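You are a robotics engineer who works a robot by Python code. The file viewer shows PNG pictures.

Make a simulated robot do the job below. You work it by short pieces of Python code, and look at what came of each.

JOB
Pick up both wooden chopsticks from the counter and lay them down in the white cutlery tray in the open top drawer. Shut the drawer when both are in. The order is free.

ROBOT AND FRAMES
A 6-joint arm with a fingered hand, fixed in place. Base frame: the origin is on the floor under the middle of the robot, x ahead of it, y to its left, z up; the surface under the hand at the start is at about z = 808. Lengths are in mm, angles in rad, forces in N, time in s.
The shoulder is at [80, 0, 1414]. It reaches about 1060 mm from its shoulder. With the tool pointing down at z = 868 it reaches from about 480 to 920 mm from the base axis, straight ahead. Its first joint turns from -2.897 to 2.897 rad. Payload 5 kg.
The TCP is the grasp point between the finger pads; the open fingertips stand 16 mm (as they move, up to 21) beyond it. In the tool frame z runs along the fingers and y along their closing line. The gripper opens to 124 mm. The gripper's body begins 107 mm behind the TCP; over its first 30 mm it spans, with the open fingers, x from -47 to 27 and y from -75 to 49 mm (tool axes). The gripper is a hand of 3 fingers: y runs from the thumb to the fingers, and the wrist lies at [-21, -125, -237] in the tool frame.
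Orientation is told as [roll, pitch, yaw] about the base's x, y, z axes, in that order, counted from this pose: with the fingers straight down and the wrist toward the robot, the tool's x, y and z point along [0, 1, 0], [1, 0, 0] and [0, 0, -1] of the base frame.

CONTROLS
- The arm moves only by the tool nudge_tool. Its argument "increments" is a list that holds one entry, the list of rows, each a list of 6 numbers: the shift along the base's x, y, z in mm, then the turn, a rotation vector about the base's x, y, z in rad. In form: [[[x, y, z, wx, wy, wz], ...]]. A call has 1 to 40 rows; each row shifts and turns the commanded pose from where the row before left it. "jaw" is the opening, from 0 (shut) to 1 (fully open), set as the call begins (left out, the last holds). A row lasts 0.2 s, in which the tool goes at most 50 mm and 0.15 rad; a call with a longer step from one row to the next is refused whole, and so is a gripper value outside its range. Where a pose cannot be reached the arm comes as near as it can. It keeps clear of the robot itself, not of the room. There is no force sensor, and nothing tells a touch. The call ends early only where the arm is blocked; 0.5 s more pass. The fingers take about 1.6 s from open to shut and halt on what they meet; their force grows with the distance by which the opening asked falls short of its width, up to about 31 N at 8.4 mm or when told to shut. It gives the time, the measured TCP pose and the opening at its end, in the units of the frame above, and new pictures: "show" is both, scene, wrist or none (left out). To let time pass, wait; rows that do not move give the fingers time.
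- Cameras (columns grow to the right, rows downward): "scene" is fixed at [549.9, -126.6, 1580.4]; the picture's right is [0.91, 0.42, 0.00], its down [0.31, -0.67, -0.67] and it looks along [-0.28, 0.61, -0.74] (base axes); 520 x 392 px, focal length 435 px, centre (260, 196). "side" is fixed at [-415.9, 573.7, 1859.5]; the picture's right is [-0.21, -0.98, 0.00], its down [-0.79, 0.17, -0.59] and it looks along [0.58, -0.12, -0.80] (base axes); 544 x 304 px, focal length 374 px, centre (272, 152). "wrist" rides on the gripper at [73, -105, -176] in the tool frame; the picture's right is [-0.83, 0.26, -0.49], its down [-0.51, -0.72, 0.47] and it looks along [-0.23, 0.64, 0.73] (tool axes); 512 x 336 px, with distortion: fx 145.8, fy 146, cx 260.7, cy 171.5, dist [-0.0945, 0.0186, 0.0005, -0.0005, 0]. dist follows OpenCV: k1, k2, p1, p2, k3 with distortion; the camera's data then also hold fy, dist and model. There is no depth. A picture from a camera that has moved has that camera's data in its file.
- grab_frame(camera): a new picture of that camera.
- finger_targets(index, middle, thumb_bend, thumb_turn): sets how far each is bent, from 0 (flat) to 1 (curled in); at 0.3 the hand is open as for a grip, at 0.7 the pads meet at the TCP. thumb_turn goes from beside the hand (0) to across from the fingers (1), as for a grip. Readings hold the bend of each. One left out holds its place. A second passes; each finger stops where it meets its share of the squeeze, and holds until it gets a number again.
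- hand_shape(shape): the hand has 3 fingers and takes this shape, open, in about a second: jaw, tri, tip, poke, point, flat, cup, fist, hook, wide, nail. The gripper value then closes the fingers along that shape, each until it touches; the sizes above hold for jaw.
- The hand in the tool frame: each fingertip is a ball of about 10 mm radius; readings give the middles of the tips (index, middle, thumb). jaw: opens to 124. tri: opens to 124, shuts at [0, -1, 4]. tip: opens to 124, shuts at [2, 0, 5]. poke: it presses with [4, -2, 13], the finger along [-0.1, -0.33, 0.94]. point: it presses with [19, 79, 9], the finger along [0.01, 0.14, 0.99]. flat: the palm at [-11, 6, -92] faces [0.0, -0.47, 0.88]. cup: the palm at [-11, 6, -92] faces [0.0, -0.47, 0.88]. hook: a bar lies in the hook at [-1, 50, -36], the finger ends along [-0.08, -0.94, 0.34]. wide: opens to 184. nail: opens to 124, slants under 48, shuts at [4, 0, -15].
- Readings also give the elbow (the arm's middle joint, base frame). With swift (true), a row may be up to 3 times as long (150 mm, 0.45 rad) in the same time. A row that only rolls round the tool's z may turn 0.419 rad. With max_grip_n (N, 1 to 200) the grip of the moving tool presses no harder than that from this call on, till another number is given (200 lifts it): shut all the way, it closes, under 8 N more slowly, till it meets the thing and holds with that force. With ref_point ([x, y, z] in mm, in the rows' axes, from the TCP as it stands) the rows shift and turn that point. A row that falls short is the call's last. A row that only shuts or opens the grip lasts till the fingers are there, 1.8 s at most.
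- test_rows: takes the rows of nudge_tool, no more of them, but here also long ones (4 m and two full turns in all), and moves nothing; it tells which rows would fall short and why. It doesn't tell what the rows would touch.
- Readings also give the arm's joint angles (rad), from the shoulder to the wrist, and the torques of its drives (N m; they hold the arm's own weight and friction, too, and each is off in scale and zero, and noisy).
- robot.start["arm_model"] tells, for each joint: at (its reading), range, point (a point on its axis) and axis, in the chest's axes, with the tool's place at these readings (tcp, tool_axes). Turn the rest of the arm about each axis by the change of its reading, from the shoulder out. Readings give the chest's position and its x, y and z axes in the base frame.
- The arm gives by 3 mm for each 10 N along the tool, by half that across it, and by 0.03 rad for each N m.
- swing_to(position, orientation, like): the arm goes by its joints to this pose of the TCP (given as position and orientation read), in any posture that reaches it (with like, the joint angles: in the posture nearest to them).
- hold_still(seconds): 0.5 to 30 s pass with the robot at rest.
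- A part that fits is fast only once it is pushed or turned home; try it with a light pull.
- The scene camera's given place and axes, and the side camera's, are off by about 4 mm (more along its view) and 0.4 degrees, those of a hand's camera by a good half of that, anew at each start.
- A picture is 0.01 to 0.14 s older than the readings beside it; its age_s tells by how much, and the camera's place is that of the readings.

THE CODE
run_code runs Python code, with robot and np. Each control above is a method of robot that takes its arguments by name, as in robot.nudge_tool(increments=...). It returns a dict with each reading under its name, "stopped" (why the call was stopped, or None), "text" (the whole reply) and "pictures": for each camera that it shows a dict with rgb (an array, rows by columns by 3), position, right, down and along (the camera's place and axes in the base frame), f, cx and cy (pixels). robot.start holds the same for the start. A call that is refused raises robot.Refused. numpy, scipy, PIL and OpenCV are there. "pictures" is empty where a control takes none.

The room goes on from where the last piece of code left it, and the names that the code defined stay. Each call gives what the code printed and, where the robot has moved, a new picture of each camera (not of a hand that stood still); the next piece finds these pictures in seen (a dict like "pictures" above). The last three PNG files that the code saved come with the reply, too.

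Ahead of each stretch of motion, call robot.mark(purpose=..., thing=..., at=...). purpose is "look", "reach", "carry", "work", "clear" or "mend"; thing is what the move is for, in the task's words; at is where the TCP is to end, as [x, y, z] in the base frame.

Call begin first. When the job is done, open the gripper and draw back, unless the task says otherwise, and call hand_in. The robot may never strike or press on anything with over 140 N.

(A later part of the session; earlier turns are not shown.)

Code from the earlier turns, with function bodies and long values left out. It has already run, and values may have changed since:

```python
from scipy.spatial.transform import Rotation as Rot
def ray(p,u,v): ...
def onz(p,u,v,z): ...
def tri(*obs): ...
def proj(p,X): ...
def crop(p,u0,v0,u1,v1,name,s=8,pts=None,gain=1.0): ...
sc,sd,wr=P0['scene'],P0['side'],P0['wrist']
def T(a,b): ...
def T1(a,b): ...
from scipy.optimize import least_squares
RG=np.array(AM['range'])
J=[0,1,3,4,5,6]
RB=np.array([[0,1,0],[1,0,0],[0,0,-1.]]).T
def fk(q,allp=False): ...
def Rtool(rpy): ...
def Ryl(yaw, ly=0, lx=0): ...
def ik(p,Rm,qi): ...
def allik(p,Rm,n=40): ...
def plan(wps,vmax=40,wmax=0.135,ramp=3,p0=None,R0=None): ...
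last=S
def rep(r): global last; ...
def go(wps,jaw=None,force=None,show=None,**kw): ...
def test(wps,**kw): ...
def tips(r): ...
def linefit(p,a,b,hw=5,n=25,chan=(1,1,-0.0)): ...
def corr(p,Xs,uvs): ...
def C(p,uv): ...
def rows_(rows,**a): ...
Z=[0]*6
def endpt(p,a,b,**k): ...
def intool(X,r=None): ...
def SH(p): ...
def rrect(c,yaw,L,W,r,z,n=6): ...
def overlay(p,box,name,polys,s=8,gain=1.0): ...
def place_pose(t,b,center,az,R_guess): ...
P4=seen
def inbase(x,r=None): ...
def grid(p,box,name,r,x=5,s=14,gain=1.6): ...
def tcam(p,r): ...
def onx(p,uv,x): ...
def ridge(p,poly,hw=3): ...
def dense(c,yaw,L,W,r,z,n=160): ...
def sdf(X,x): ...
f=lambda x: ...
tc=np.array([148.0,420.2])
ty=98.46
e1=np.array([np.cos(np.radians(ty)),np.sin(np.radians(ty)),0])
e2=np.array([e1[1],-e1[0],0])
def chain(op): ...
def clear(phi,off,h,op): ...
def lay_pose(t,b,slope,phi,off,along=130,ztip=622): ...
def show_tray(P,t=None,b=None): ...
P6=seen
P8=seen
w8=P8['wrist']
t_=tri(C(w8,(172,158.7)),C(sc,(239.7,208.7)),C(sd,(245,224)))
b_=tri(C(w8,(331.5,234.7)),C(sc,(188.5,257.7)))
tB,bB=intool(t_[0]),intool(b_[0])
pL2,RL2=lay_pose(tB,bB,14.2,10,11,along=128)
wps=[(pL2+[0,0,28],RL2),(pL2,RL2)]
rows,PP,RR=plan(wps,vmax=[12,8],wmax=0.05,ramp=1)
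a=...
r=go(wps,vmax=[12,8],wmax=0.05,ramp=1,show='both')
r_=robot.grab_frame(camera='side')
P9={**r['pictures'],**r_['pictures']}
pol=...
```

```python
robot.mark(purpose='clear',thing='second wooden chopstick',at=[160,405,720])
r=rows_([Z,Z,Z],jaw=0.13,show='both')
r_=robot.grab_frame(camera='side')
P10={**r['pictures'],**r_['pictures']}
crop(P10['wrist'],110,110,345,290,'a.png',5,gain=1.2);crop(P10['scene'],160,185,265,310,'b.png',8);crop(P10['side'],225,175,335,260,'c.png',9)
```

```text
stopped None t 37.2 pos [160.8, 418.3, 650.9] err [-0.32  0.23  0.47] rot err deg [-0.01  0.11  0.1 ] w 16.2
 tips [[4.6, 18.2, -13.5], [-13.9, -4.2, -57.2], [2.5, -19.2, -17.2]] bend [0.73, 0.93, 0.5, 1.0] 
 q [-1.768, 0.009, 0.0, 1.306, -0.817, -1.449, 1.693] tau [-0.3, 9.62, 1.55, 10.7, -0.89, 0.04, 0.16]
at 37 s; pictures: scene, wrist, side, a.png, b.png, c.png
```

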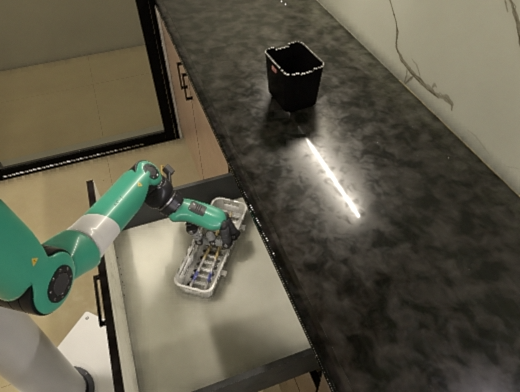

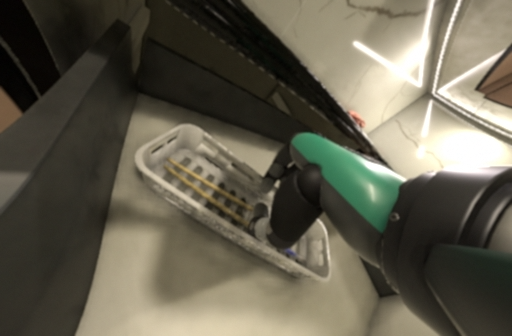

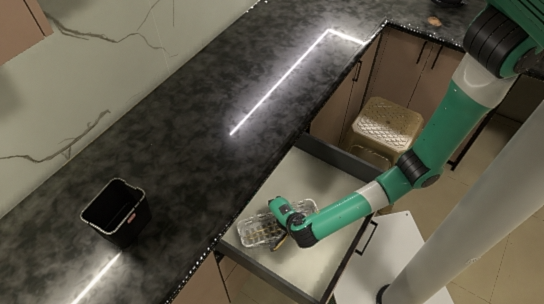

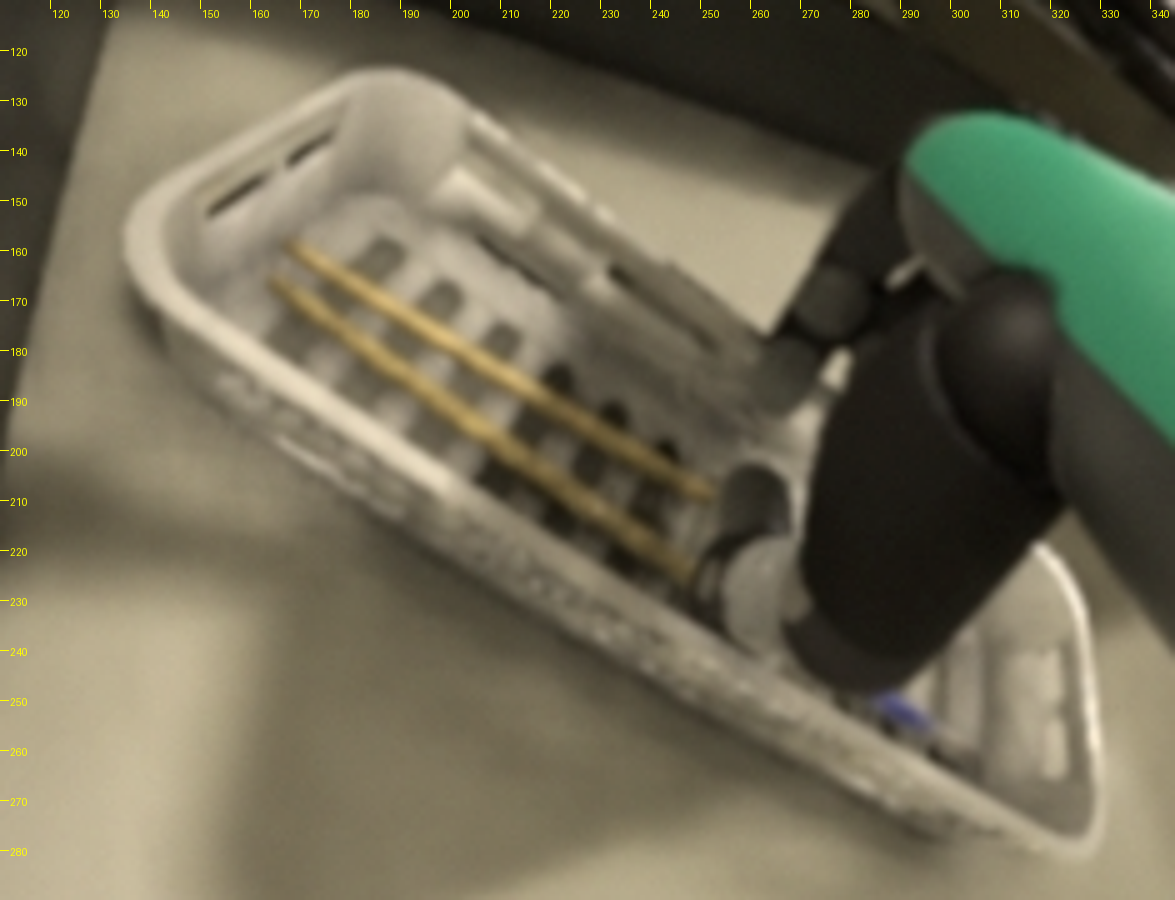

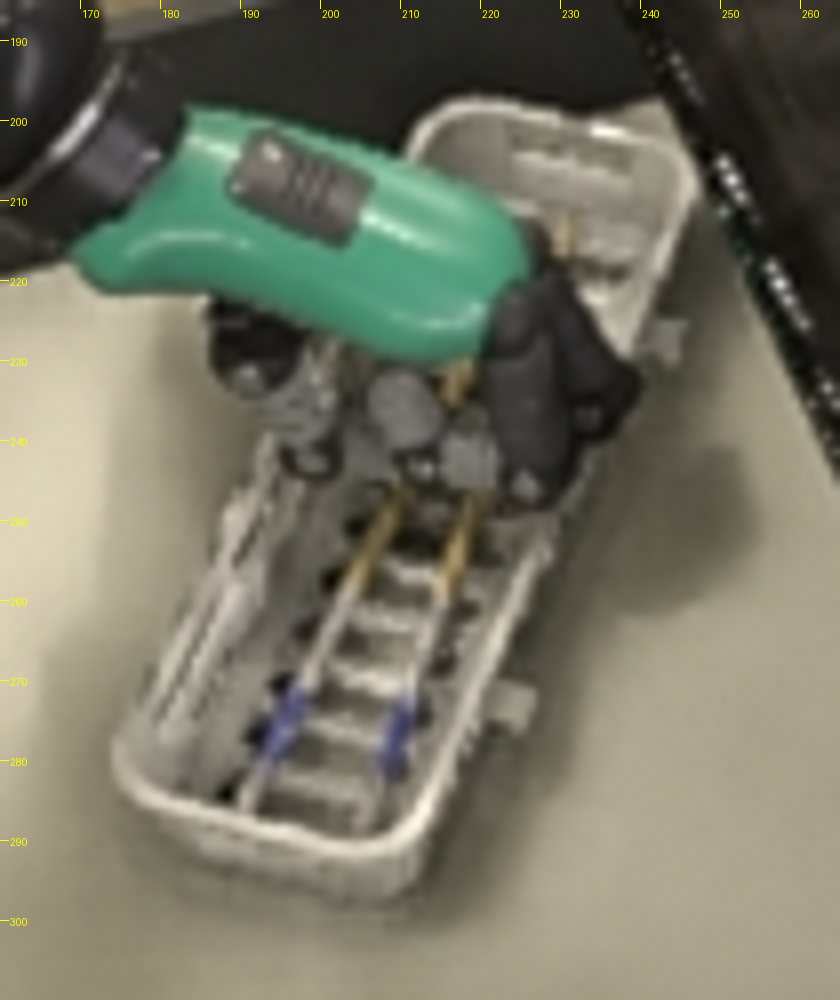

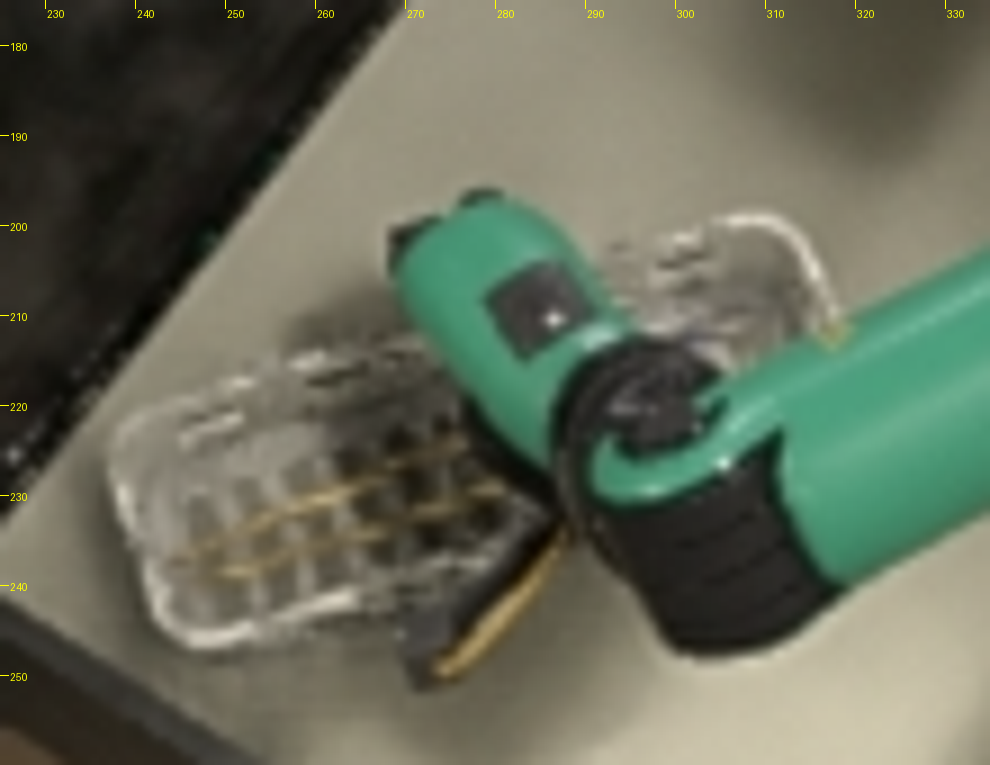

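```python
ua=np.array([1,1,0])/2**.5;ub=np.array([-1,1,0])/2**.5;uz=np.array([0,0,1.])
def ab(X): return np.array([X@ua,X@ub,X[2]])
def xyz(a,b,z): return a*ua+b*ub+z*uz
crop(sc,150,55,260,200,'a.png',8,gain=1.8)
crop(P6['side'],170,225,345,304,'b.png',8,gain=1.8)
crop(P4['side'],290,10,420,175,'c.png',7,gain=1.8)
```

```text
at 37 s; pictures: a.png, b.png, c.png
```

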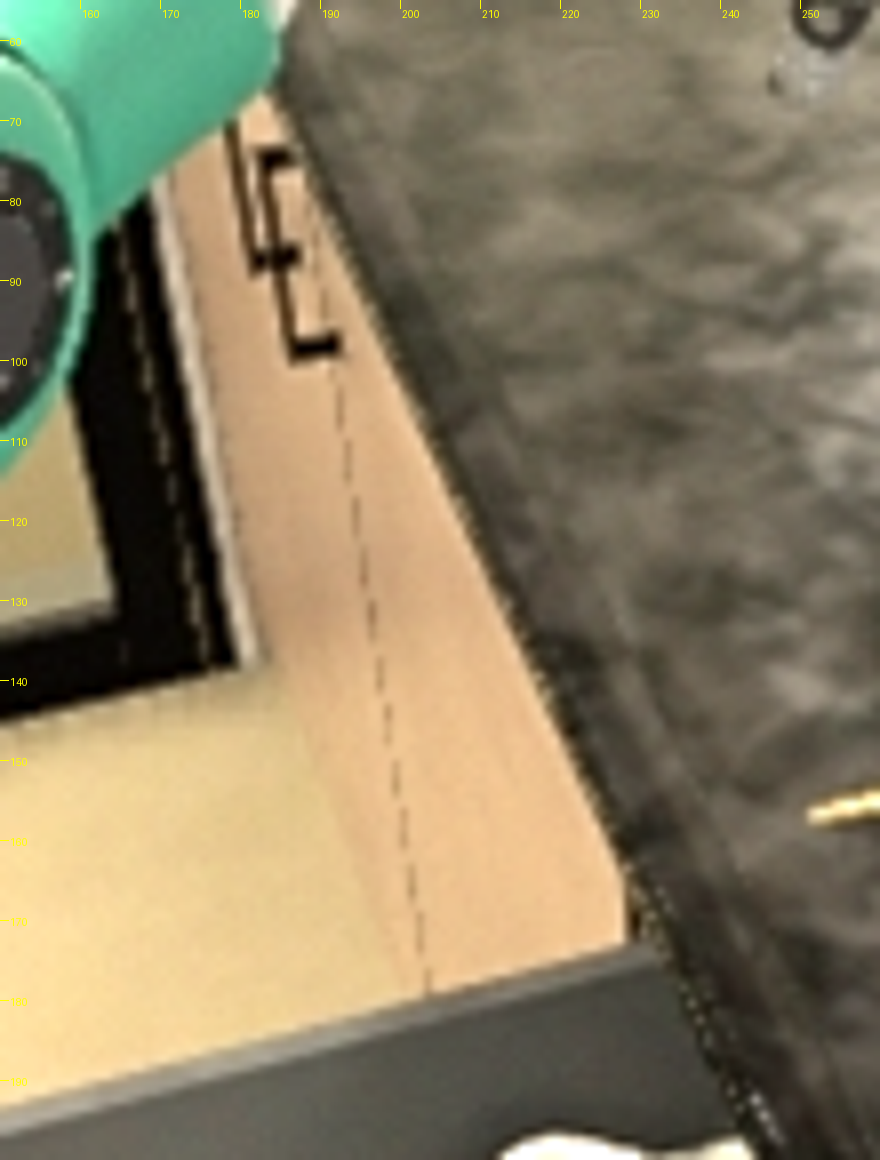

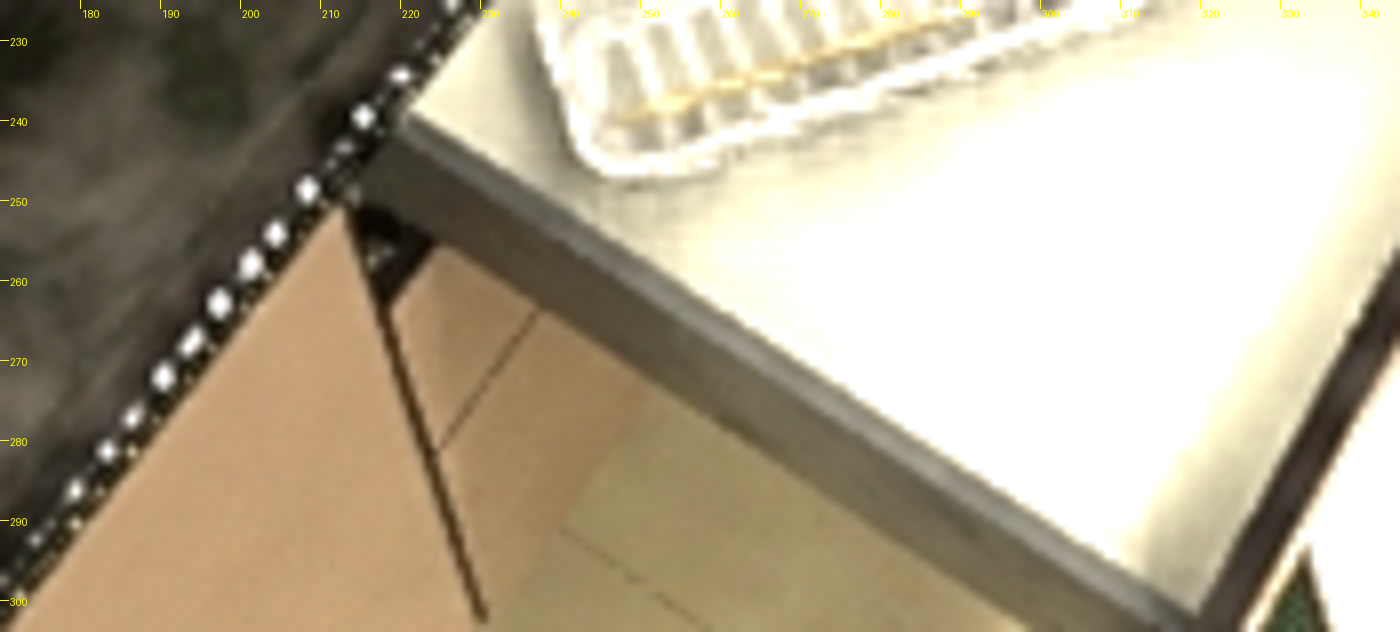

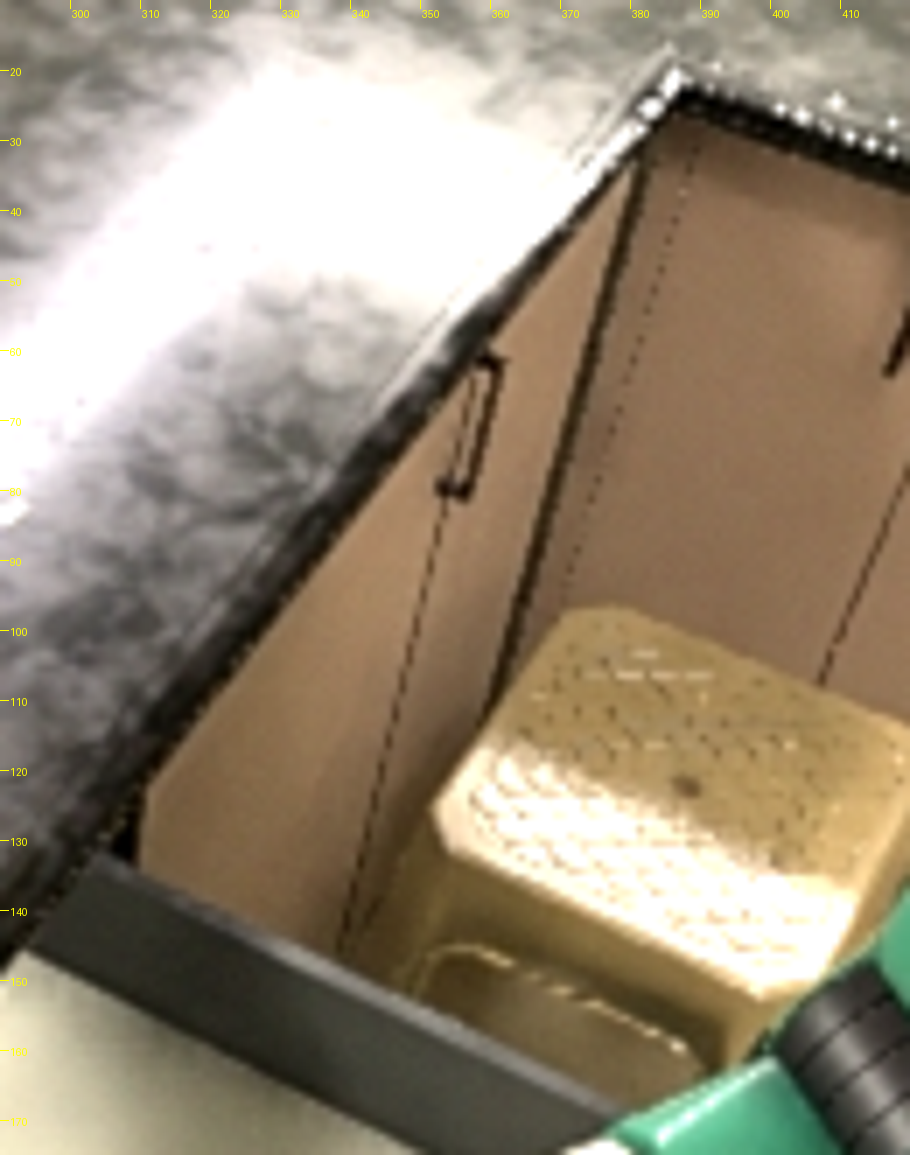

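```python
def vert(o1,o2):
    (p1,d1),(p2,d2)=ray(*o1),ray(*o2);t=np.linalg.solve(np.array([d1[:2],-d2[:2]]).T,(p2-p1)[:2]);return ab(p1+d1*t[0]),ab(p2+d2*t[1])
for s_ in [(212.8,251),(217.4,263),(230,302)]: print('left door edge',vert(C(sd,s_),C(sc,(228.4,168))))
def onplane(o_,axis,val):
    o,d=ray(*o_);return ab(o+d*(val-o@axis)/(d@axis))
print('front far corner',ab(tri(C(sc,(86.5,181.2)),C(sd,(323.5,303.5)))[0]))
for z in (775,780,785):
    print(z,'outer',[onplane(C(sc,q),uz,z) for q in [(86.5,181.2),(114.5,392)]],[onplane(C(sd,q),uz,z) for q in [(402.5,158.5),(325,304)]])
    print(z,'inner',[onplane(C(sc,q),uz,z) for q in [(92.7,180),(124.5,392)]],[onplane(C(sd,q),uz,z) for q in [(399.5,156.8),(318.3,303)]])
for a_,b_ in [((93.5,275.5),(361.3,255.3)),((99.7,326.8),(377.6,224))]: X,e=tri(C(sc,a_),C(sd,b_));print('handle',ab(X),e)
for q in [(565,215),(690,490),(820,790),(1000,1170)]: print('edge sc',onplane(C(sc,(q[0]/3,q[1]/3)),uz,807))
print('next drawer top',[onplane(C(sd,q),ua,a) for q in [(218.7,263)] for a in (505,515,525)])
crop(P4['scene'],0,270,140,392,'a.png',7,gain=1.2)
crop(P4['scene'],270,320,350,392,'b.png',10,gain=2.2)
crop(P4['side'],360,80,544,304,'c.png',5,gain=1.2)
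```

```text
left door edge (array([514.85, 416.34, 708.25]), array([514.85, 416.34, 678.9 ]))
left door edge (array([514.25, 413.86, 595.41]), array([514.25, 413.86, 681.39]))
left door edge (array([514.01, 412.86,  98.15]), array([514.01, 412.86, 682.4 ]))
front far corner [138.84 387.59 785.96]
775 outer [array([136.48, 399.52, 775.  ]), array([ 138.2 , -149.63,  775.  ])] [array([ 138.1 , -207.34,  775.  ]), array([135.14, 383.32, 775.  ])]
775 inner [array([151.81, 398.46, 775.  ]), array([ 154.82, -155.7 ,  775.  ])] [array([ 149.86, -208.61,  775.  ]), array([152.01, 391.14, 775.  ])]
780 outer [array([137.49, 394.07, 780.  ]), array([ 139.2 , -151.67,  780.  ])] [array([ 137.98, -203.16,  780.  ]), array([135.03, 384.78, 780.  ])]
780 inner [array([152.72, 393.01, 780.  ]), array([ 155.72, -157.7 ,  780.  ])] [array([ 149.68, -204.42,  780.  ]), array([151.82, 392.57, 780.  ])]
785 outer [array([138.5 , 388.62, 785.  ]), array([ 140.21, -153.71,  785.  ])] [array([ 137.86, -198.98,  785.  ]), array([134.92, 386.24, 785.  ])]
785 inner [array([153.64, 387.57, 785.  ]), array([ 156.62, -159.7 ,  785.  ])] [array([ 149.51, -200.23,  785.  ]), array([151.63, 393.99, 785.  ])]
handle [109.69 164.1  696.86] [0.1, 0.1]
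handle [109.5   31.22 693.27] [0.5, 0.5]
edge sc [491.68 753.67 807.  ]
edge sc [493.01 304.05 807.  ]
edge sc [489.79 -14.93 807.  ]
edge sc [ 495.24 -287.21  807.  ]
next drawer top [array([505.  , 415.38, 612.8 ]), array([515.  , 408.15, 581.11]), array([525.  , 400.92, 549.43])]
at 37 s; pictures: a.png, b.png, c.png
```

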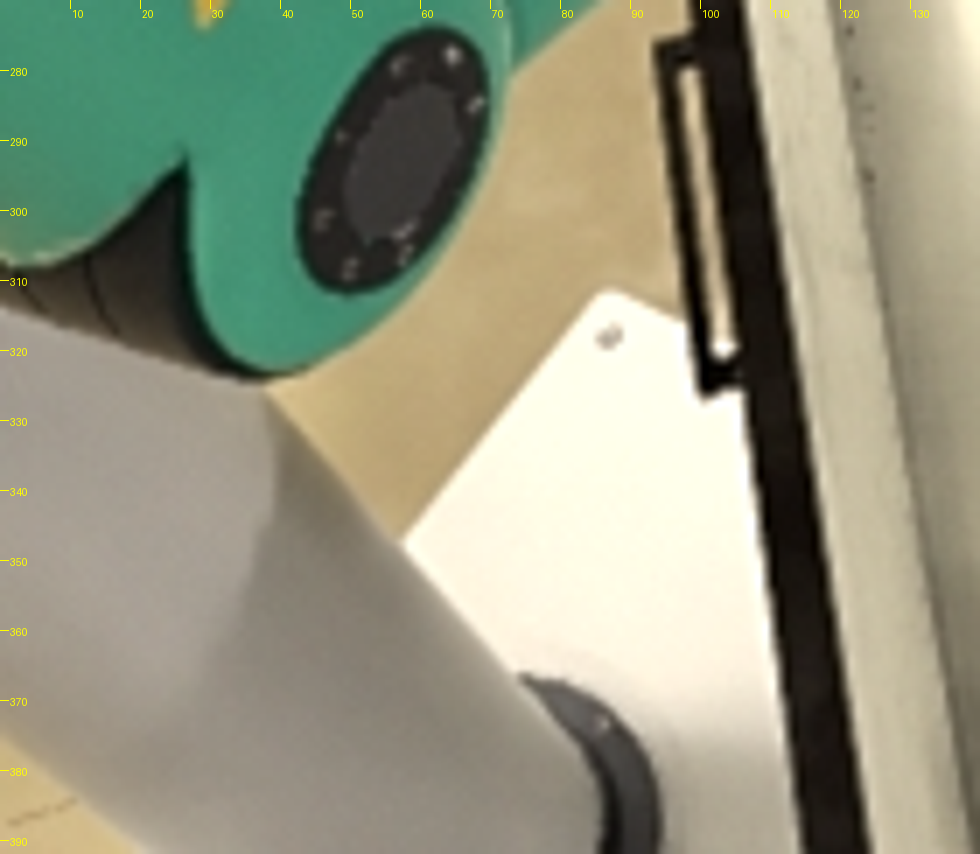

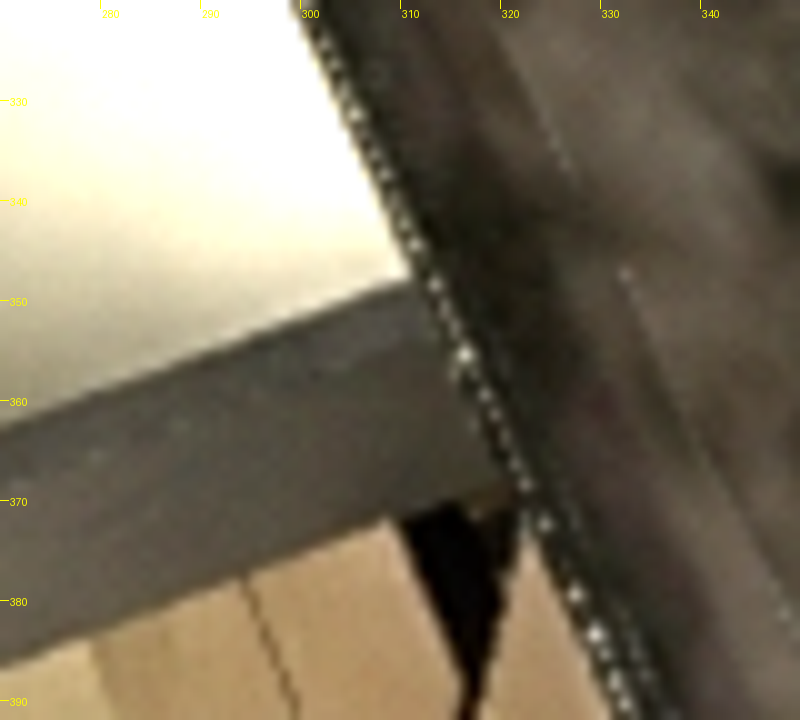

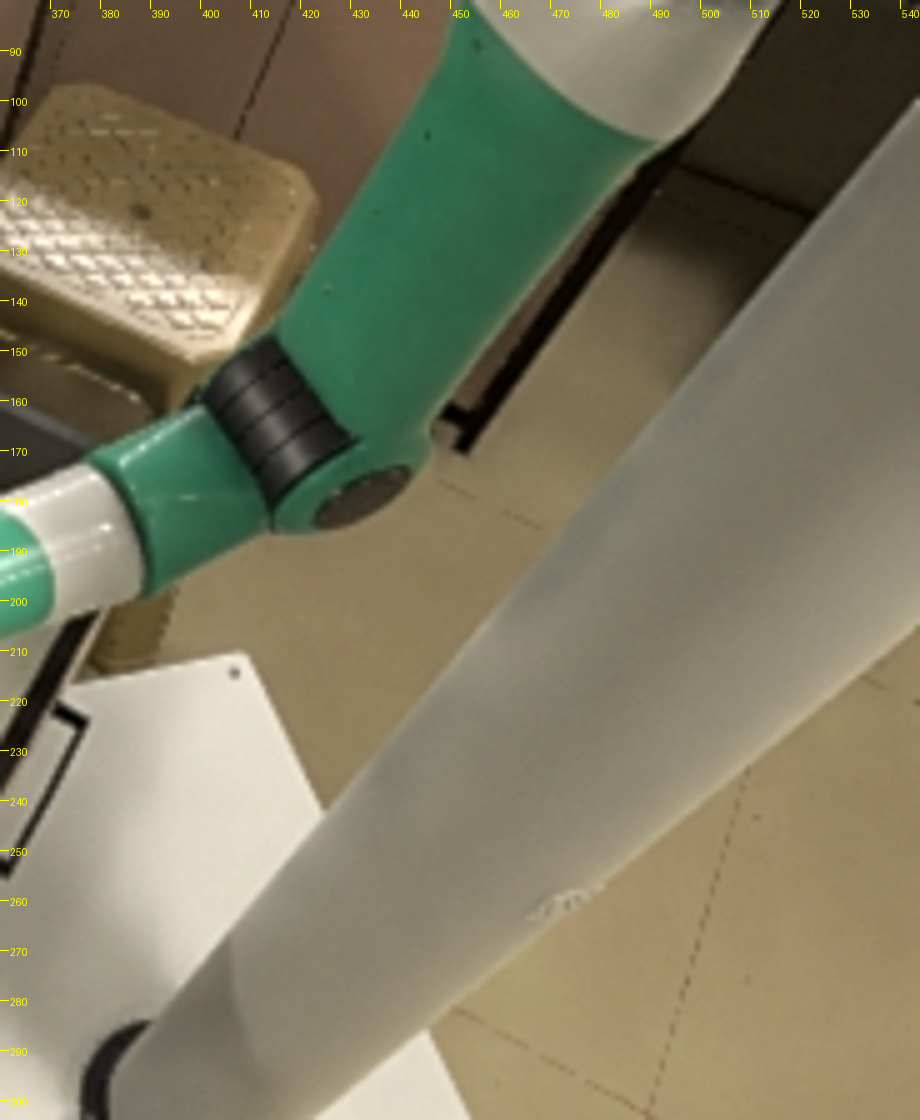

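```python
obs=[C(sd,(440,227)),C(sd,(520,125)),C(sd,(460,273)),C(sd,(544,205)),C(sc,(37,325)),C(sc,(74,367)),C(sc,(0,376)),C(sc,(20,392))]
def fcol(x):
    out=[]
    for o_ in obs:
        o,d=ray(*o_);dd=d[:2]/np.linalg.norm(d[:2]);v=x[:2]-o[:2];out.append(abs(dd[0]*v[1]-dd[1]*v[0])-x[2])
    return out
rc=least_squares(fcol,[-180,0,70]);print(rc.x,rc.fun);COL=rc.x
def Rpush(yaw,pitch,roll=0): return Ryl(yaw,roll,-pitch)
print(Rpush(45,30))
# hand spheres in tool frame (x,y,z,r), closed pinch
HS=np.array([(7,9,-14,10),(8,26,-16,9),(9,48,-37,10),(10,42,-62,11),(10,36,-88,14),(-16,35,-32,10),(-14,36,-88,14),(-15,1,-45,9),(3,-12,-16,10),(0,-38,-21,10.5),(-2,-56,-62,13),(5,-35,-100,20),(-10,10,-115,28),(-10,-25,-135,32),(-15,-60,-160,35),(-21,-90,-190,40),(-21,-125,-237,52),(73,-105,-176,25)],float)
def push_pose(aface,b,z,Rm):
    W=HS[:,:3]@Rm.T;lead=W@ua+HS[:,3];k=np.argmax(lead[:11])
    return xyz(aface,b,z)-W[k]-ua*HS[k,3],k
def check(p,Rm,aface,qi):
    q,e=ik(p,Rm,qi);_,_,pts=fk(q,True);W=p+HS[:,:3]@Rm.T
    arm=np.vstack([np.linspace(pts[1],pts[2],8),np.linspace(pts[2],pts[3],4),np.linspace(pts[3],pts[4],6)])
    col=min((np.linalg.norm(W[:,:2]-COL[:2],axis=1)-HS[:,3]).min(),np.linalg.norm(arm[:,:2]-COL[:2],axis=1).min()-55)-COL[2]
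    A=W@ua;cnt=(np.hypot(np.maximum(488-A,0),np.maximum(np.maximum(785-W[:,2],W[:,2]-808),0))-HS[:,3]).min()
    B=W@ub;hd=(np.sqrt(np.maximum(aface-29-A,0)**2+np.maximum(B-168,0)**2+np.maximum(abs(W[:,2]-695)-7,0)**2)-HS[:,3]).min()
    return q,e,col,cnt,hd
qn=np.array(last['joint angles'])
for yaw,pitch in [(45,0),(45,20),(30,20),(20,25),(10,30),(0,30),(0,45),(20,40)]:
  for b in (250,320):
    Rm=Rpush(yaw,pitch);s=f'{yaw} {pitch} b{b}: '
    for af in (115,513):
        p,k=push_pose(af,b,730,Rm);q,e,col,cnt,hd=check(p,Rm,af,qn);s+=f'| k{k} e{e:.0f} col{col:.0f} cnt{cnt:.0f} hd{hd:.0f} q{q[J]} '
    print(s)
```

```text
[-126.68   -1.06   59.83] [-3.93  3.81 -0.52  0.4  -0.22  0.33 -0.08  0.21]
[[-0.71  0.61  0.35]
 [ 0.71  0.61  0.35]
 [ 0.    0.5  -0.87]]
45 0 b250: | k2 e0 col-40 cnt377 hd51 q[-2.78 -0.24  1.73 -0.59 -1.75  1.96] | k2 e0 col92 cnt-10 hd51 q[-1.58 -0.04  1.53 -0.51 -1.07  0.94] 
45 0 b320: | k2 e0 col-24 cnt377 hd119 q[-2.7  -0.09  1.59 -0.61 -1.72  1.89] | k2 e0 col91 cnt-10 hd119 q[-1.69  0.09  1.39 -0.55 -1.11  1.06] 
45 20 b250: | k2 e21 col-56 cnt377 hd50 q[-2.86 -0.13  1.45 -0.82 -1.84  2.08] | k2 e0 col91 cnt4 hd50 q[-1.69 -0.08  1.38 -1.04 -0.87  1.44] 
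45 20 b320: | k2 e0 col-53 cnt377 hd118 q[-2.84  0.02  1.27 -0.87 -1.8   2.08] | k2 e0 col87 cnt4 hd118 q[-1.8   0.06  1.22 -1.06 -0.95  1.52] 
30 20 b250: | k2 e0 col-54 cnt377 hd53 q[-2.85  0.    1.29 -0.73 -1.99  2.27] | k2 e0 col87 cnt3 hd53 q[-1.79  0.04  1.25 -1.06 -1.16  1.65] 
30 20 b320: | k2 e0 col-39 cnt377 hd122 q[-2.78  0.17  1.09 -0.76 -1.91  2.24] | k2 e0 col83 cnt3 hd122 q[-1.87  0.21  1.04 -1.06 -1.21  1.74] 
20 25 b250: | k2 e16 col-43 cnt377 hd56 q[-2.79  0.14  1.03 -0.69 -2.01  2.42] | k2 e0 col85 cnt6 hd56 q[-1.84  0.17  1.02 -1.13 -1.33  1.87] 
20 25 b320: | k2 e0 col-33 cnt377 hd125 q[-2.74  0.33  0.8  -0.71 -1.96  2.41] | k2 e0 col81 cnt6 hd125 q[-1.91  0.38  0.72 -1.13 -1.35  1.99] 
10 30 b250: | k2 e18 col-33 cnt377 hd59 q[-2.74  0.38  0.57 -0.59 -2.01  2.63] | k2 e0 col83 cnt8 hd59 q[-1.87  0.36  0.67 -1.16 -1.47  2.11] 
10 30 b320: | k2 e5 col-24 cnt377 hd128 q[-2.69  0.63  0.2  -0.59 -1.85  2.68] | k2 e15 col80 cnt8 hd128 q[-1.93  0.64  0.2  -1.15 -1.4   2.3 ] 
0 30 b250: | k2 e10 col-19 cnt377 hd63 q[-2.67  0.48  0.43 -0.48 -2.01  2.74] | k2 e5 col84 cnt5 hd63 q[-1.86  0.63  0.2  -1.08 -1.49  2.36] 
0 30 b320: | k2 e19 col-11 cnt377 hd132 q[-2.63  0.65  0.2  -0.5  -1.89  2.74] | k2 e37 col81 cnt5 hd132 q[-1.91  0.68  0.2  -1.04 -1.48  2.33] 
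0 45 b250: | k2 e32 col-23 cnt377 hd60 q[-2.69  0.58  0.15 -0.52 -2.01  2.8 ] | k2 e46 col83 cnt18 hd60 q[-1.88  0.58  0.2  -1.24 -1.58  2.41] 
0 45 b320: | k2 e63 col-16 cnt377 hd129 q[-2.65  0.62  0.2  -0.58 -2.01  2.72] | k2 e76 col79 cnt18 hd129 q[-1.93  0.63  0.2  -1.2  -1.57  2.37] 
20 40 b250: | k2 e5 col-51 cnt377 hd54 q[-2.83  0.4   0.43 -0.72 -2.01  2.62] | k2 e0 col82 cnt19 hd54 q[-1.89  0.34  0.56 -1.41 -1.41  2.23] 
20 40 b320: | k2 e20 col-38 cnt377 hd123 q[-2.77  0.57  0.2  -0.75 -1.89  2.63] | k2 e19 col78 cnt19 hd123 q[-1.94  0.57  0.2  -1.39 -1.38  2.36]
at 37 s; pictures: none, as the robot has not moved
```

```python
import itertools,time
def Rpush2(yaw,tilt,side=0):
    # yaw, then tilt the fingers toward the push direction (about the counter's line), side: about the push direction
    return Rot.from_rotvec(ua*np.radians(side)).as_matrix()@Rot.from_rotvec(-ub*np.radians(tilt)).as_matrix()@Ryl(yaw)
print(Rpush2(45,30)[:,2]@ua)
t0=time.time();out=[]
for yaw,tilt,side,b in itertools.product([-60,-45,-30,-15,75,90,105,120,135],[15,25,35],[-15,0,15],[230,300,350]):
    Rm=Rpush2(yaw,tilt,side);res_=[]
    for af in (112,513):
        p,k=push_pose(af,b,725,Rm);q,e,col,cnt,hd=check(p,Rm,af,qn);res_.append((q,e,col,cnt,hd,k))
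        if e>0.5 or col<10: break
    else:
        marg=min(min((r_[0]-RG[:,0])[J].min(),(RG[:,1]-r_[0])[J].min()) for r_ in res_)
        out.append((yaw,tilt,side,b,res_[0][5],round(res_[0][2]),round(res_[1][3]),round(res_[1][4]),round(marg,2),res_[0][0][J],res_[1][0][J]))
print(time.time()-t0)
for o in out:
    if o[6]>=5 and o[5]>=20 and o[7]>10: print(o)
```

```text
0.4999999999999999
25.543925285339355
at 37 s; pictures: none, as the robot has not moved
```

```python
for o in out:
    if o[5]>=10 and o[7]>5 and o[6]>-8: print(o)
print(len(out))
print('starts')
for yaw,tilt,side,b in itertools.product([-45,45,75,105,135],[-20,-10,0,10],[0],[230,300]):
    Rm=Rpush2(yaw,tilt,side);p,k=push_pose(112,b,735,Rm);q,e,col,cnt,hd=check(p,Rm,112,qn)
    W=p+HS[:,:3]@Rm.T;A=W@ua;pan=(np.hypot(np.maximum(112-A,0),np.maximum(W[:,2]-787,0))-HS[:,3])[11:].min()
    print(yaw,tilt,b,'k',k,'e',round(e),'col',round(col),'hd',round(hd),'panel',round(pan),q[J])
```

```text
(135, 25, -15, 300, np.int64(5), 10, -2, 52, np.float64(0.36), array([-2.5 , -0.37,  1.87, -0.44, -1.17,  0.05]), array([-1.39,  0.09,  1.44,  0.16, -1.01, -1.21]))
(135, 25, -15, 350, np.int64(5), 14, -2, 100, np.float64(0.39), array([-2.48, -0.25,  1.78, -0.43, -1.18,  0.02]), array([-1.48,  0.17,  1.34,  0.11, -0.98, -1.11]))
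(135, 25, 0, 350, np.int64(5), 10, -2, 88, np.float64(0.36), array([-2.5 , -0.36,  1.77, -0.59, -0.86,  0.26]), array([-1.38,  0.1 ,  1.33,  0.46, -0.78, -1.34]))
9
starts
-45 -20 230 k 4 e 8 col 51 hd 40 panel -16 [-2.22  0.16  1.17  0.21 -2.01  2.91]
-45 -20 300 k 4 e 0 col 49 hd 110 panel -16 [-2.23  0.36  0.89  0.21 -1.94  2.91]
-45 -10 230 k 4 e 2 col 44 hd 40 panel -6 [-2.27  0.14  1.2   0.1  -2.01  3.  ]
-45 -10 300 k 4 e 3 col 43 hd 110 panel -6 [-2.28  0.35  0.91  0.1  -1.92  3.  ]
-45 0 230 k 4 e 26 col 42 hd 40 panel -1 [-2.29  0.14  1.21 -0.03 -1.99  3.  ]
-45 0 300 k 4 e 29 col 41 hd 110 panel -1 [-2.3   0.34  0.92 -0.02 -1.91  3.  ]
-45 10 230 k 0 e 71 col 38 hd 48 panel 22 [-2.31 -0.04  1.53 -0.18 -2.01  3.  ]
-45 10 300 k 0 e 66 col 37 hd 99 panel 22 [-2.33  0.19  1.26 -0.18 -2.01  3.  ]
45 -20 230 k 4 e 0 col -3 hd 27 panel 1 [-2.58 -0.34  1.8  -0.29 -1.54  1.82]
45 -20 300 k 4 e 0 col 5 hd 96 panel 1 [-2.53 -0.18  1.67 -0.29 -1.55  1.76]
45 -10 230 k 4 e 0 col -24 hd 27 panel 7 [-2.7  -0.3   1.72 -0.44 -1.59  1.94]
45 -10 300 k 4 e 0 col -12 hd 96 panel 7 [-2.63 -0.15  1.59 -0.45 -1.58  1.87]
45 0 230 k 2 e 0 col -47 hd 36 panel 27 [-2.82 -0.28  1.78 -0.58 -1.78  1.99]
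45 0 300 k 2 e 0 col -30 hd 101 panel 27 [-2.73 -0.13  1.64 -0.61 -1.74  1.91]
45 10 230 k 2 e 12 col -57 hd 35 panel 36 [-2.86 -0.23  1.65 -0.7  -1.83  2.04]
45 10 300 k 2 e 0 col -44 hd 100 panel 36 [-2.81 -0.08  1.51 -0.74 -1.79  2.  ]
75 -20 230 k 6 e 0 col 6 hd 43 panel 0 [-2.53 -0.47  1.87 -0.3  -1.14  1.37]
75 -20 300 k 6 e 0 col 13 hd 108 panel 0 [-2.48 -0.31  1.76 -0.28 -1.18  1.3 ]
75 -10 230 k 6 e 0 col -18 hd 40 panel 5 [-2.68 -0.44  1.8  -0.5  -1.22  1.54]
75 -10 300 k 6 e 0 col -7 hd 107 panel 5 [-2.6  -0.29  1.7  -0.48 -1.22  1.44]
75 0 230 k 6 e 0 col -41 hd 37 panel 11 [-2.8  -0.4   1.72 -0.67 -1.32  1.66]
75 0 300 k 6 e 0 col -24 hd 106 panel 11 [-2.69 -0.25  1.61 -0.66 -1.29  1.55]
75 10 230 k 5 e 8 col -56 hd 52 panel 27 [-2.86 -0.39  1.8  -0.78 -1.51  1.61]
75 10 300 k 5 e 0 col -41 hd 110 panel 27 [-2.78 -0.24  1.68 -0.81 -1.48  1.54]
105 -20 230 k 6 e 0 col 18 hd 26 panel -8 [-2.2  -0.58  1.86  0.11 -0.74  0.4 ]
105 -20 300 k 6 e 0 col 47 hd 67 panel -8 [-2.25 -0.43  1.78  0.06 -0.81  0.48]
105 -10 230 k 6 e 0 col 2 hd 23 panel -2 [-2.39 -0.58  1.85 -0.27 -0.73  0.76]
105 -10 300 k 6 e 0 col 29 hd 63 panel -2 [-2.38 -0.43  1.76 -0.24 -0.8   0.72]
105 0 230 k 6 e 0 col -9 hd 22 panel 2 [-2.58 -0.56  1.81 -0.59 -0.83  1.06]
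105 0 300 k 6 e 0 col 8 hd 59 panel 2 [-2.51 -0.41  1.73 -0.52 -0.85  0.93]
105 10 230 k 5 e 0 col -32 hd 22 panel 22 [-2.77 -0.57  1.93 -0.75 -1.1   1.15]
105 10 300 k 5 e 0 col -16 hd 73 panel 22 [-2.65 -0.42  1.84 -0.7  -1.07  1.  ]
135 -20 230 k 6 e 0 col 52 hd 1 panel -30 [-1.69 -0.52  1.75  0.77 -1.   -0.9 ]
135 -20 300 k 6 e 0 col 69 hd 29 panel -30 [-1.89 -0.39  1.68  0.71 -0.92 -0.69]
135 -10 230 k 6 e 0 col 33 hd -3 panel -22 [-1.82 -0.56  1.79  0.62 -0.82 -0.81]
135 -10 300 k 6 e 0 col 52 hd 28 panel -22 [-1.99 -0.42  1.72  0.51 -0.79 -0.57]
135 0 230 k 6 e 0 col 16 hd -6 panel -14 [-1.99 -0.59  1.82  0.37 -0.65 -0.6 ]
135 0 300 k 6 e 0 col 38 hd 28 panel -14 [-2.11 -0.44  1.74  0.23 -0.68 -0.38]
135 10 230 k 5 e 0 col -5 hd 9 panel 14 [-2.24 -0.66  2.   -0.11 -0.68 -0.12]
135 10 300 k 5 e 0 col 22 hd 52 panel 14 [-2.28 -0.49  1.93 -0.13 -0.78 -0.07]
at 37 s; pictures: none, as the robot has not moved
```

```python
from scipy.optimize import minimize
def margins(Rm,af,b,z,qi):
    p,k=push_pose(af,b,z,Rm);q,e,col,cnt,hd=check(p,Rm,af,qi)
    W=p+HS[:,:3]@Rm.T;A=W@ua;pan=(np.hypot(np.maximum(af-A,0),np.maximum(W[:,2]-787,0))-HS[:,3])[11:].min()
    jm=min((q-RG[:,0])[J].min(),(RG[:,1]-q)[J].min(),q[3]-0.45)
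    return dict(k=int(k),e=round(e,1),col=round(col),cnt=round(cnt),hd=round(hd),pan=round(pan),jm=round(jm,2),q=q[J])
st_=[];en_=[]
for yaw,tilt,side,b in itertools.product([-30,-15,0,15],[-10,0,10],[-20,-10,0,10,20],[240,290,340]):
    m=margins(Rpush2(yaw,tilt,side),118,b,740,qn)
    if m['e']<0.5 and m['col']>=10 and m['pan']>=8 and m['jm']>0.03: print('S',yaw,tilt,side,b,m)
for yaw,tilt,side,b in itertools.product([0,15,30,45],[25,32,40],[-10,0,10],[290]):
    m=margins(Rpush2(yaw,tilt,side),515,b,725,qn)
    if m['e']<0.5 and m['cnt']>=8 and m['jm']>0.05: print('E',yaw,tilt,side,b,m)
```

```text
-1.79,  2.96])}
S -30 0 20 290 {'k': 4, 'e': np.float64(0.0), 'col': 24, 'cnt': 341, 'hd': 108, 'pan': 12, 'jm': np.float64(0.05), 'q': array([-2.41,  0.08,  1.41, -0.14, -1.77,  2.96])}
S -30 0 20 340 {'k': 4, 'e': np.float64(0.0), 'col': 25, 'cnt': 341, 'hd': 156, 'pan': 12, 'jm': np.float64(0.05), 'q': array([-2.41,  0.21,  1.24, -0.14, -1.74,  2.96])}
S -15 -10 0 290 {'k': 4, 'e': np.float64(0.0), 'col': 22, 'cnt': 360, 'hd': 101, 'pan': 11, 'jm': np.float64(0.06), 'q': array([-2.43,  0.19,  1.2 , -0.13, -1.95,  2.62])}
S -15 -10 0 340 {'k': 4, 'e': np.float64(0.0), 'col': 23, 'cnt': 360, 'hd': 151, 'pan': 11, 'jm': np.float64(0.12), 'q': array([-2.42,  0.34,  0.99, -0.13, -1.89,  2.63])}
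S -15 -10 10 240 {'k': 4, 'e': np.float64(0.0), 'col': 20, 'cnt': 362, 'hd': 58, 'pan': 11, 'jm': np.float64(0.13), 'q': array([-2.44, -0.03,  1.51, -0.13, -1.87,  2.65])}
S -15 -10 10 290 {'k': 4, 'e': np.float64(0.0), 'col': 21, 'cnt': 362, 'hd': 103, 'pan': 11, 'jm': np.float64(0.15), 'q': array([-2.43,  0.1 ,  1.37, -0.14, -1.85,  2.64])}
S -15 -10 10 340 {'k': 4, 'e': np.float64(0.0), 'col': 23, 'cnt': 362, 'hd': 150, 'pan': 11, 'jm': np.float64(0.19), 'q': array([-2.42,  0.23,  1.2 , -0.14, -1.81,  2.64])}
S -15 -10 20 240 {'k': 4, 'e': np.float64(0.0), 'col': 18, 'cnt': 365, 'hd': 56, 'pan': 11, 'jm': np.float64(0.27), 'q': array([-2.45, -0.11,  1.64, -0.14, -1.74,  2.68])}
S -15 -10 20 290 {'k': 4, 'e': np.float64(0.0), 'col': 20, 'cnt': 365, 'hd': 102, 'pan': 11, 'jm': np.float64(0.27), 'q': array([-2.44,  0.01,  1.51, -0.14, -1.73,  2.67])}
S -15 -10 20 340 {'k': 4, 'e': np.float64(0.0), 'col': 22, 'cnt': 365, 'hd': 150, 'pan': 11, 'jm': np.float64(0.3), 'q': array([-2.43,  0.13,  1.36, -0.14, -1.71,  2.66])}
S -15 0 10 340 {'k': 2, 'e': np.float64(0.0), 'col': 13, 'cnt': 371, 'hd': 165, 'pan': 29, 'jm': np.float64(0.06), 'q': array([-2.48,  0.23,  1.3 , -0.28, -1.95,  2.72])}
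S -15 0 20 340 {'k': 2, 'e': np.float64(0.0), 'col': 11, 'cnt': 371, 'hd': 162, 'pan': 29, 'jm': np.float64(0.16), 'q': array([-2.49,  0.12,  1.47, -0.28, -1.85,  2.76])}
S 0 -10 -20 340 {'k': 4, 'e': np.float64(0.0), 'col': 15, 'cnt': 373, 'hd': 128, 'pan': 13, 'jm': np.float64(0.07), 'q': array([-2.47,  0.49,  0.63, -0.22, -1.94,  2.38])}
S 0 -10 -10 340 {'k': 4, 'e': np.float64(0.0), 'col': 14, 'cnt': 373, 'hd': 136, 'pan': 13, 'jm': np.float64(0.08), 'q': array([-2.47,  0.35,  0.93, -0.23, -1.93,  2.4 ])}
S 0 -10 0 240 {'k': 4, 'e': np.float64(0.0), 'col': 10, 'cnt': 373, 'hd': 46, 'pan': 13, 'jm': np.float64(0.08), 'q': array([-2.51, -0.02,  1.46, -0.23, -1.93,  2.44])}
S 0 -10 0 290 {'k': 4, 'e': np.float64(0.0), 'col': 11, 'cnt': 373, 'hd': 95, 'pan': 13, 'jm': np.float64(0.1), 'q': array([-2.49,  0.11,  1.31, -0.23, -1.9 ,  2.43])}
S 0 -10 0 340 {'k': 4, 'e': np.float64(0.0), 'col': 14, 'cnt': 373, 'hd': 145, 'pan': 13, 'jm': np.float64(0.15), 'q': array([-2.48,  0.24,  1.14, -0.24, -1.86,  2.43])}
S 0 -10 10 340 {'k': 4, 'e': np.float64(0.0), 'col': 12, 'cnt': 373, 'hd': 145, 'pan': 13, 'jm': np.float64(0.24), 'q': array([-2.49,  0.15,  1.3 , -0.25, -1.76,  2.46])}
S 0 -10 20 340 {'k': 4, 'e': np.float64(0.0), 'col': 11, 'cnt': 373, 'hd': 145, 'pan': 13, 'jm': np.float64(0.36), 'q': array([-2.5 ,  0.06,  1.43, -0.27, -1.64,  2.51])}
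E 0 32 0 290 {'k': 2, 'e': np.float64(0.0), 'col': 81, 'cnt': 13, 'hd': 104, 'pan': 58, 'jm': np.float64(0.1), 'q': array([-1.9 ,  0.44,  0.55, -1.15, -1.35,  2.55])}
E 0 32 10 290 {'k': 2, 'e': np.float64(0.0), 'col': 82, 'cnt': 12, 'hd': 107, 'pan': 58, 'jm': np.float64(0.34), 'q': array([-1.88,  0.32,  0.79, -1.09, -1.29,  2.55])}
E 0 40 10 290 {'k': 1, 'e': np.float64(0.0), 'col': 82, 'cnt': 8, 'hd': 91, 'pan': 63, 'jm': np.float64(0.35), 'q': array([-1.89,  0.28,  0.83, -1.21, -1.34,  2.65])}
E 15 25 -10 290 {'k': 2, 'e': np.float64(0.0), 'col': 82, 'cnt': 10, 'hd': 95, 'pan': 53, 'jm': np.float64(0.31), 'q': array([-1.89,  0.32,  0.76, -1.17, -1.34,  2.07])}
E 15 25 0 290 {'k': 2, 'e': np.float64(0.0), 'col': 83, 'cnt': 8, 'hd': 97, 'pan': 53, 'jm': np.float64(0.47), 'q': array([-1.87,  0.24,  0.92, -1.12, -1.26,  2.12])}
E 15 25 10 290 {'k': 2, 'e': np.float64(0.0), 'col': 84, 'cnt': 8, 'hd': 100, 'pan': 53, 'jm': np.float64(0.59), 'q': array([-1.85,  0.17,  1.04, -1.07, -1.17,  2.19])}
E 15 32 -10 290 {'k': 2, 'e': np.float64(0.0), 'col': 81, 'cnt': 16, 'hd': 95, 'pan': 59, 'jm': np.float64(0.13), 'q': array([-1.91,  0.38,  0.58, -1.31, -1.33,  2.27])}
E 15 32 0 290 {'k': 2, 'e': np.float64(0.0), 'col': 81, 'cnt': 15, 'hd': 97, 'pan': 59, 'jm': np.float64(0.31), 'q': array([-1.89,  0.29,  0.76, -1.26, -1.27,  2.31])}
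E 15 32 10 290 {'k': 2, 'e': np.float64(0.0), 'col': 83, 'cnt': 14, 'hd': 100, 'pan': 59, 'jm': np.float64(0.44), 'q': array([-1.88,  0.22,  0.89, -1.23, -1.19,  2.39])}
E 15 40 10 290 {'k': 2, 'e': np.float64(0.0), 'col': 81, 'cnt': 21, 'hd': 100, 'pan': 65, 'jm': np.float64(0.17), 'q': array([-1.9 ,  0.32,  0.62, -1.4 , -1.23,  2.66])}
E 30 25 -10 290 {'k': 2, 'e': np.float64(0.0), 'col': 84, 'cnt': 11, 'hd': 90, 'pan': 53, 'jm': np.float64(0.54), 'q': array([-1.86,  0.17,  0.99, -1.21, -1.2 ,  1.79])}
E 30 25 0 290 {'k': 2, 'e': np.float64(0.0), 'col': 85, 'cnt': 10, 'hd': 92, 'pan': 53, 'jm': np.float64(0.62), 'q': array([-1.84,  0.12,  1.07, -1.18, -1.11,  1.89])}
E 30 25 10 290 {'k': 2, 'e': np.float64(0.0), 'col': 86, 'cnt': 10, 'hd': 94, 'pan': 53, 'jm': np.float64(0.68), 'q': array([-1.82,  0.07,  1.13, -1.17, -1.01,  2.02])}
E 30 32 -10 290 {'k': 2, 'e': np.float64(0.0), 'col': 83, 'cnt': 17, 'hd': 90, 'pan': 59, 'jm': np.float64(0.41), 'q': array([-1.88,  0.2 ,  0.86, -1.37, -1.2 ,  1.97])}
E 30 32 0 290 {'k': 2, 'e': np.float64(0.0), 'col': 83, 'cnt': 16, 'hd': 92, 'pan': 59, 'jm': np.float64(0.48), 'q': array([-1.86,  0.16,  0.93, -1.36, -1.12,  2.09])}
E 30 32 10 290 {'k': 2, 'e': np.float64(0.0), 'col': 84, 'cnt': 16, 'hd': 94, 'pan': 59, 'jm': np.float64(0.54), 'q': array([-1.85,  0.12,  0.99, -1.36, -1.04,  2.23])}
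E 30 40 -10 290 {'k': 2, 'e': np.float64(0.0), 'col': 82, 'cnt': 24, 'hd': 89, 'pan': 64, 'jm': np.float64(0.17), 'q': array([-1.89,  0.27,  0.62, -1.57, -1.23,  2.21])}
E 30 40 0 290 {'k': 2, 'e': np.float64(0.0), 'col': 82, 'cnt': 23, 'hd': 91, 'pan': 64, 'jm': np.float64(0.24), 'q': array([-1.88,  0.24,  0.69, -1.56, -1.18,  2.35])}
E 30 40 10 290 {'k': 2, 'e': np.float64(0.0), 'col': 83, 'cnt': 23, 'hd': 94, 'pan': 64, 'jm': np.float64(0.29), 'q': array([-1.87,  0.21,  0.74, -1.56, -1.12,  2.49])}
E 45 25 -10 290 {'k': 2, 'e': np.float64(0.0), 'col': 87, 'cnt': 8, 'hd': 87, 'pan': 49, 'jm': np.float64(0.72), 'q': array([-1.8 ,  0.05,  1.17, -1.21, -1.01,  1.5 ])}
E 45 25 0 290 {'k': 2, 'e': np.float64(0.0), 'col': 88, 'cnt': 10, 'hd': 88, 'pan': 49, 'jm': np.float64(0.75), 'q': array([-1.78,  0.02,  1.2 , -1.22, -0.91,  1.65])}
E 45 25 10 290 {'k': 2, 'e': np.float64(0.0), 'col': 89, 'cnt': 11, 'hd': 90, 'pan': 49, 'jm': np.float64(0.76), 'q': array([-1.75, -0.01,  1.21, -1.25, -0.8 ,  1.83])}
E 45 32 -10 290 {'k': 2, 'e': np.float64(0.0), 'col': 86, 'cnt': 14, 'hd': 87, 'pan': 56, 'jm': np.float64(0.61), 'q': array([-1.82,  0.07,  1.06, -1.41, -1.01,  1.69])}
E 45 32 0 290 {'k': 2, 'e': np.float64(0.0), 'col': 87, 'cnt': 17, 'hd': 88, 'pan': 56, 'jm': np.float64(0.62), 'q': array([-1.8 ,  0.04,  1.07, -1.44, -0.93,  1.87])}
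E 45 32 10 290 {'k': 2, 'e': np.float64(0.0), 'col': 87, 'cnt': 17, 'hd': 90, 'pan': 56, 'jm': np.float64(0.62), 'q': array([-1.78,  0.03,  1.07, -1.49, -0.85,  2.08])}
E 45 40 -10 290 {'k': 2, 'e': np.float64(0.0), 'col': 85, 'cnt': 21, 'hd': 86, 'pan': 61, 'jm': np.float64(0.43), 'q': array([-1.83,  0.11,  0.88, -1.64, -1.05,  1.93])}
E 45 40 0 290 {'k': 2, 'e': np.float64(0.0), 'col': 86, 'cnt': 24, 'hd': 88, 'pan': 61, 'jm': np.float64(0.43), 'q': array([-1.82,  0.11,  0.88, -1.67, -1.  ,  2.12])}
E 45 40 10 290 {'k': 2, 'e': np.float64(0.0), 'col': 86, 'cnt': 24, 'hd': 90, 'pan': 61, 'jm': np.float64(0.41), 'q': array([-1.81,  0.1 ,  0.86, -1.72, -0.97,  2.34])}
at 37 s; pictures: none, as the robot has not moved
```

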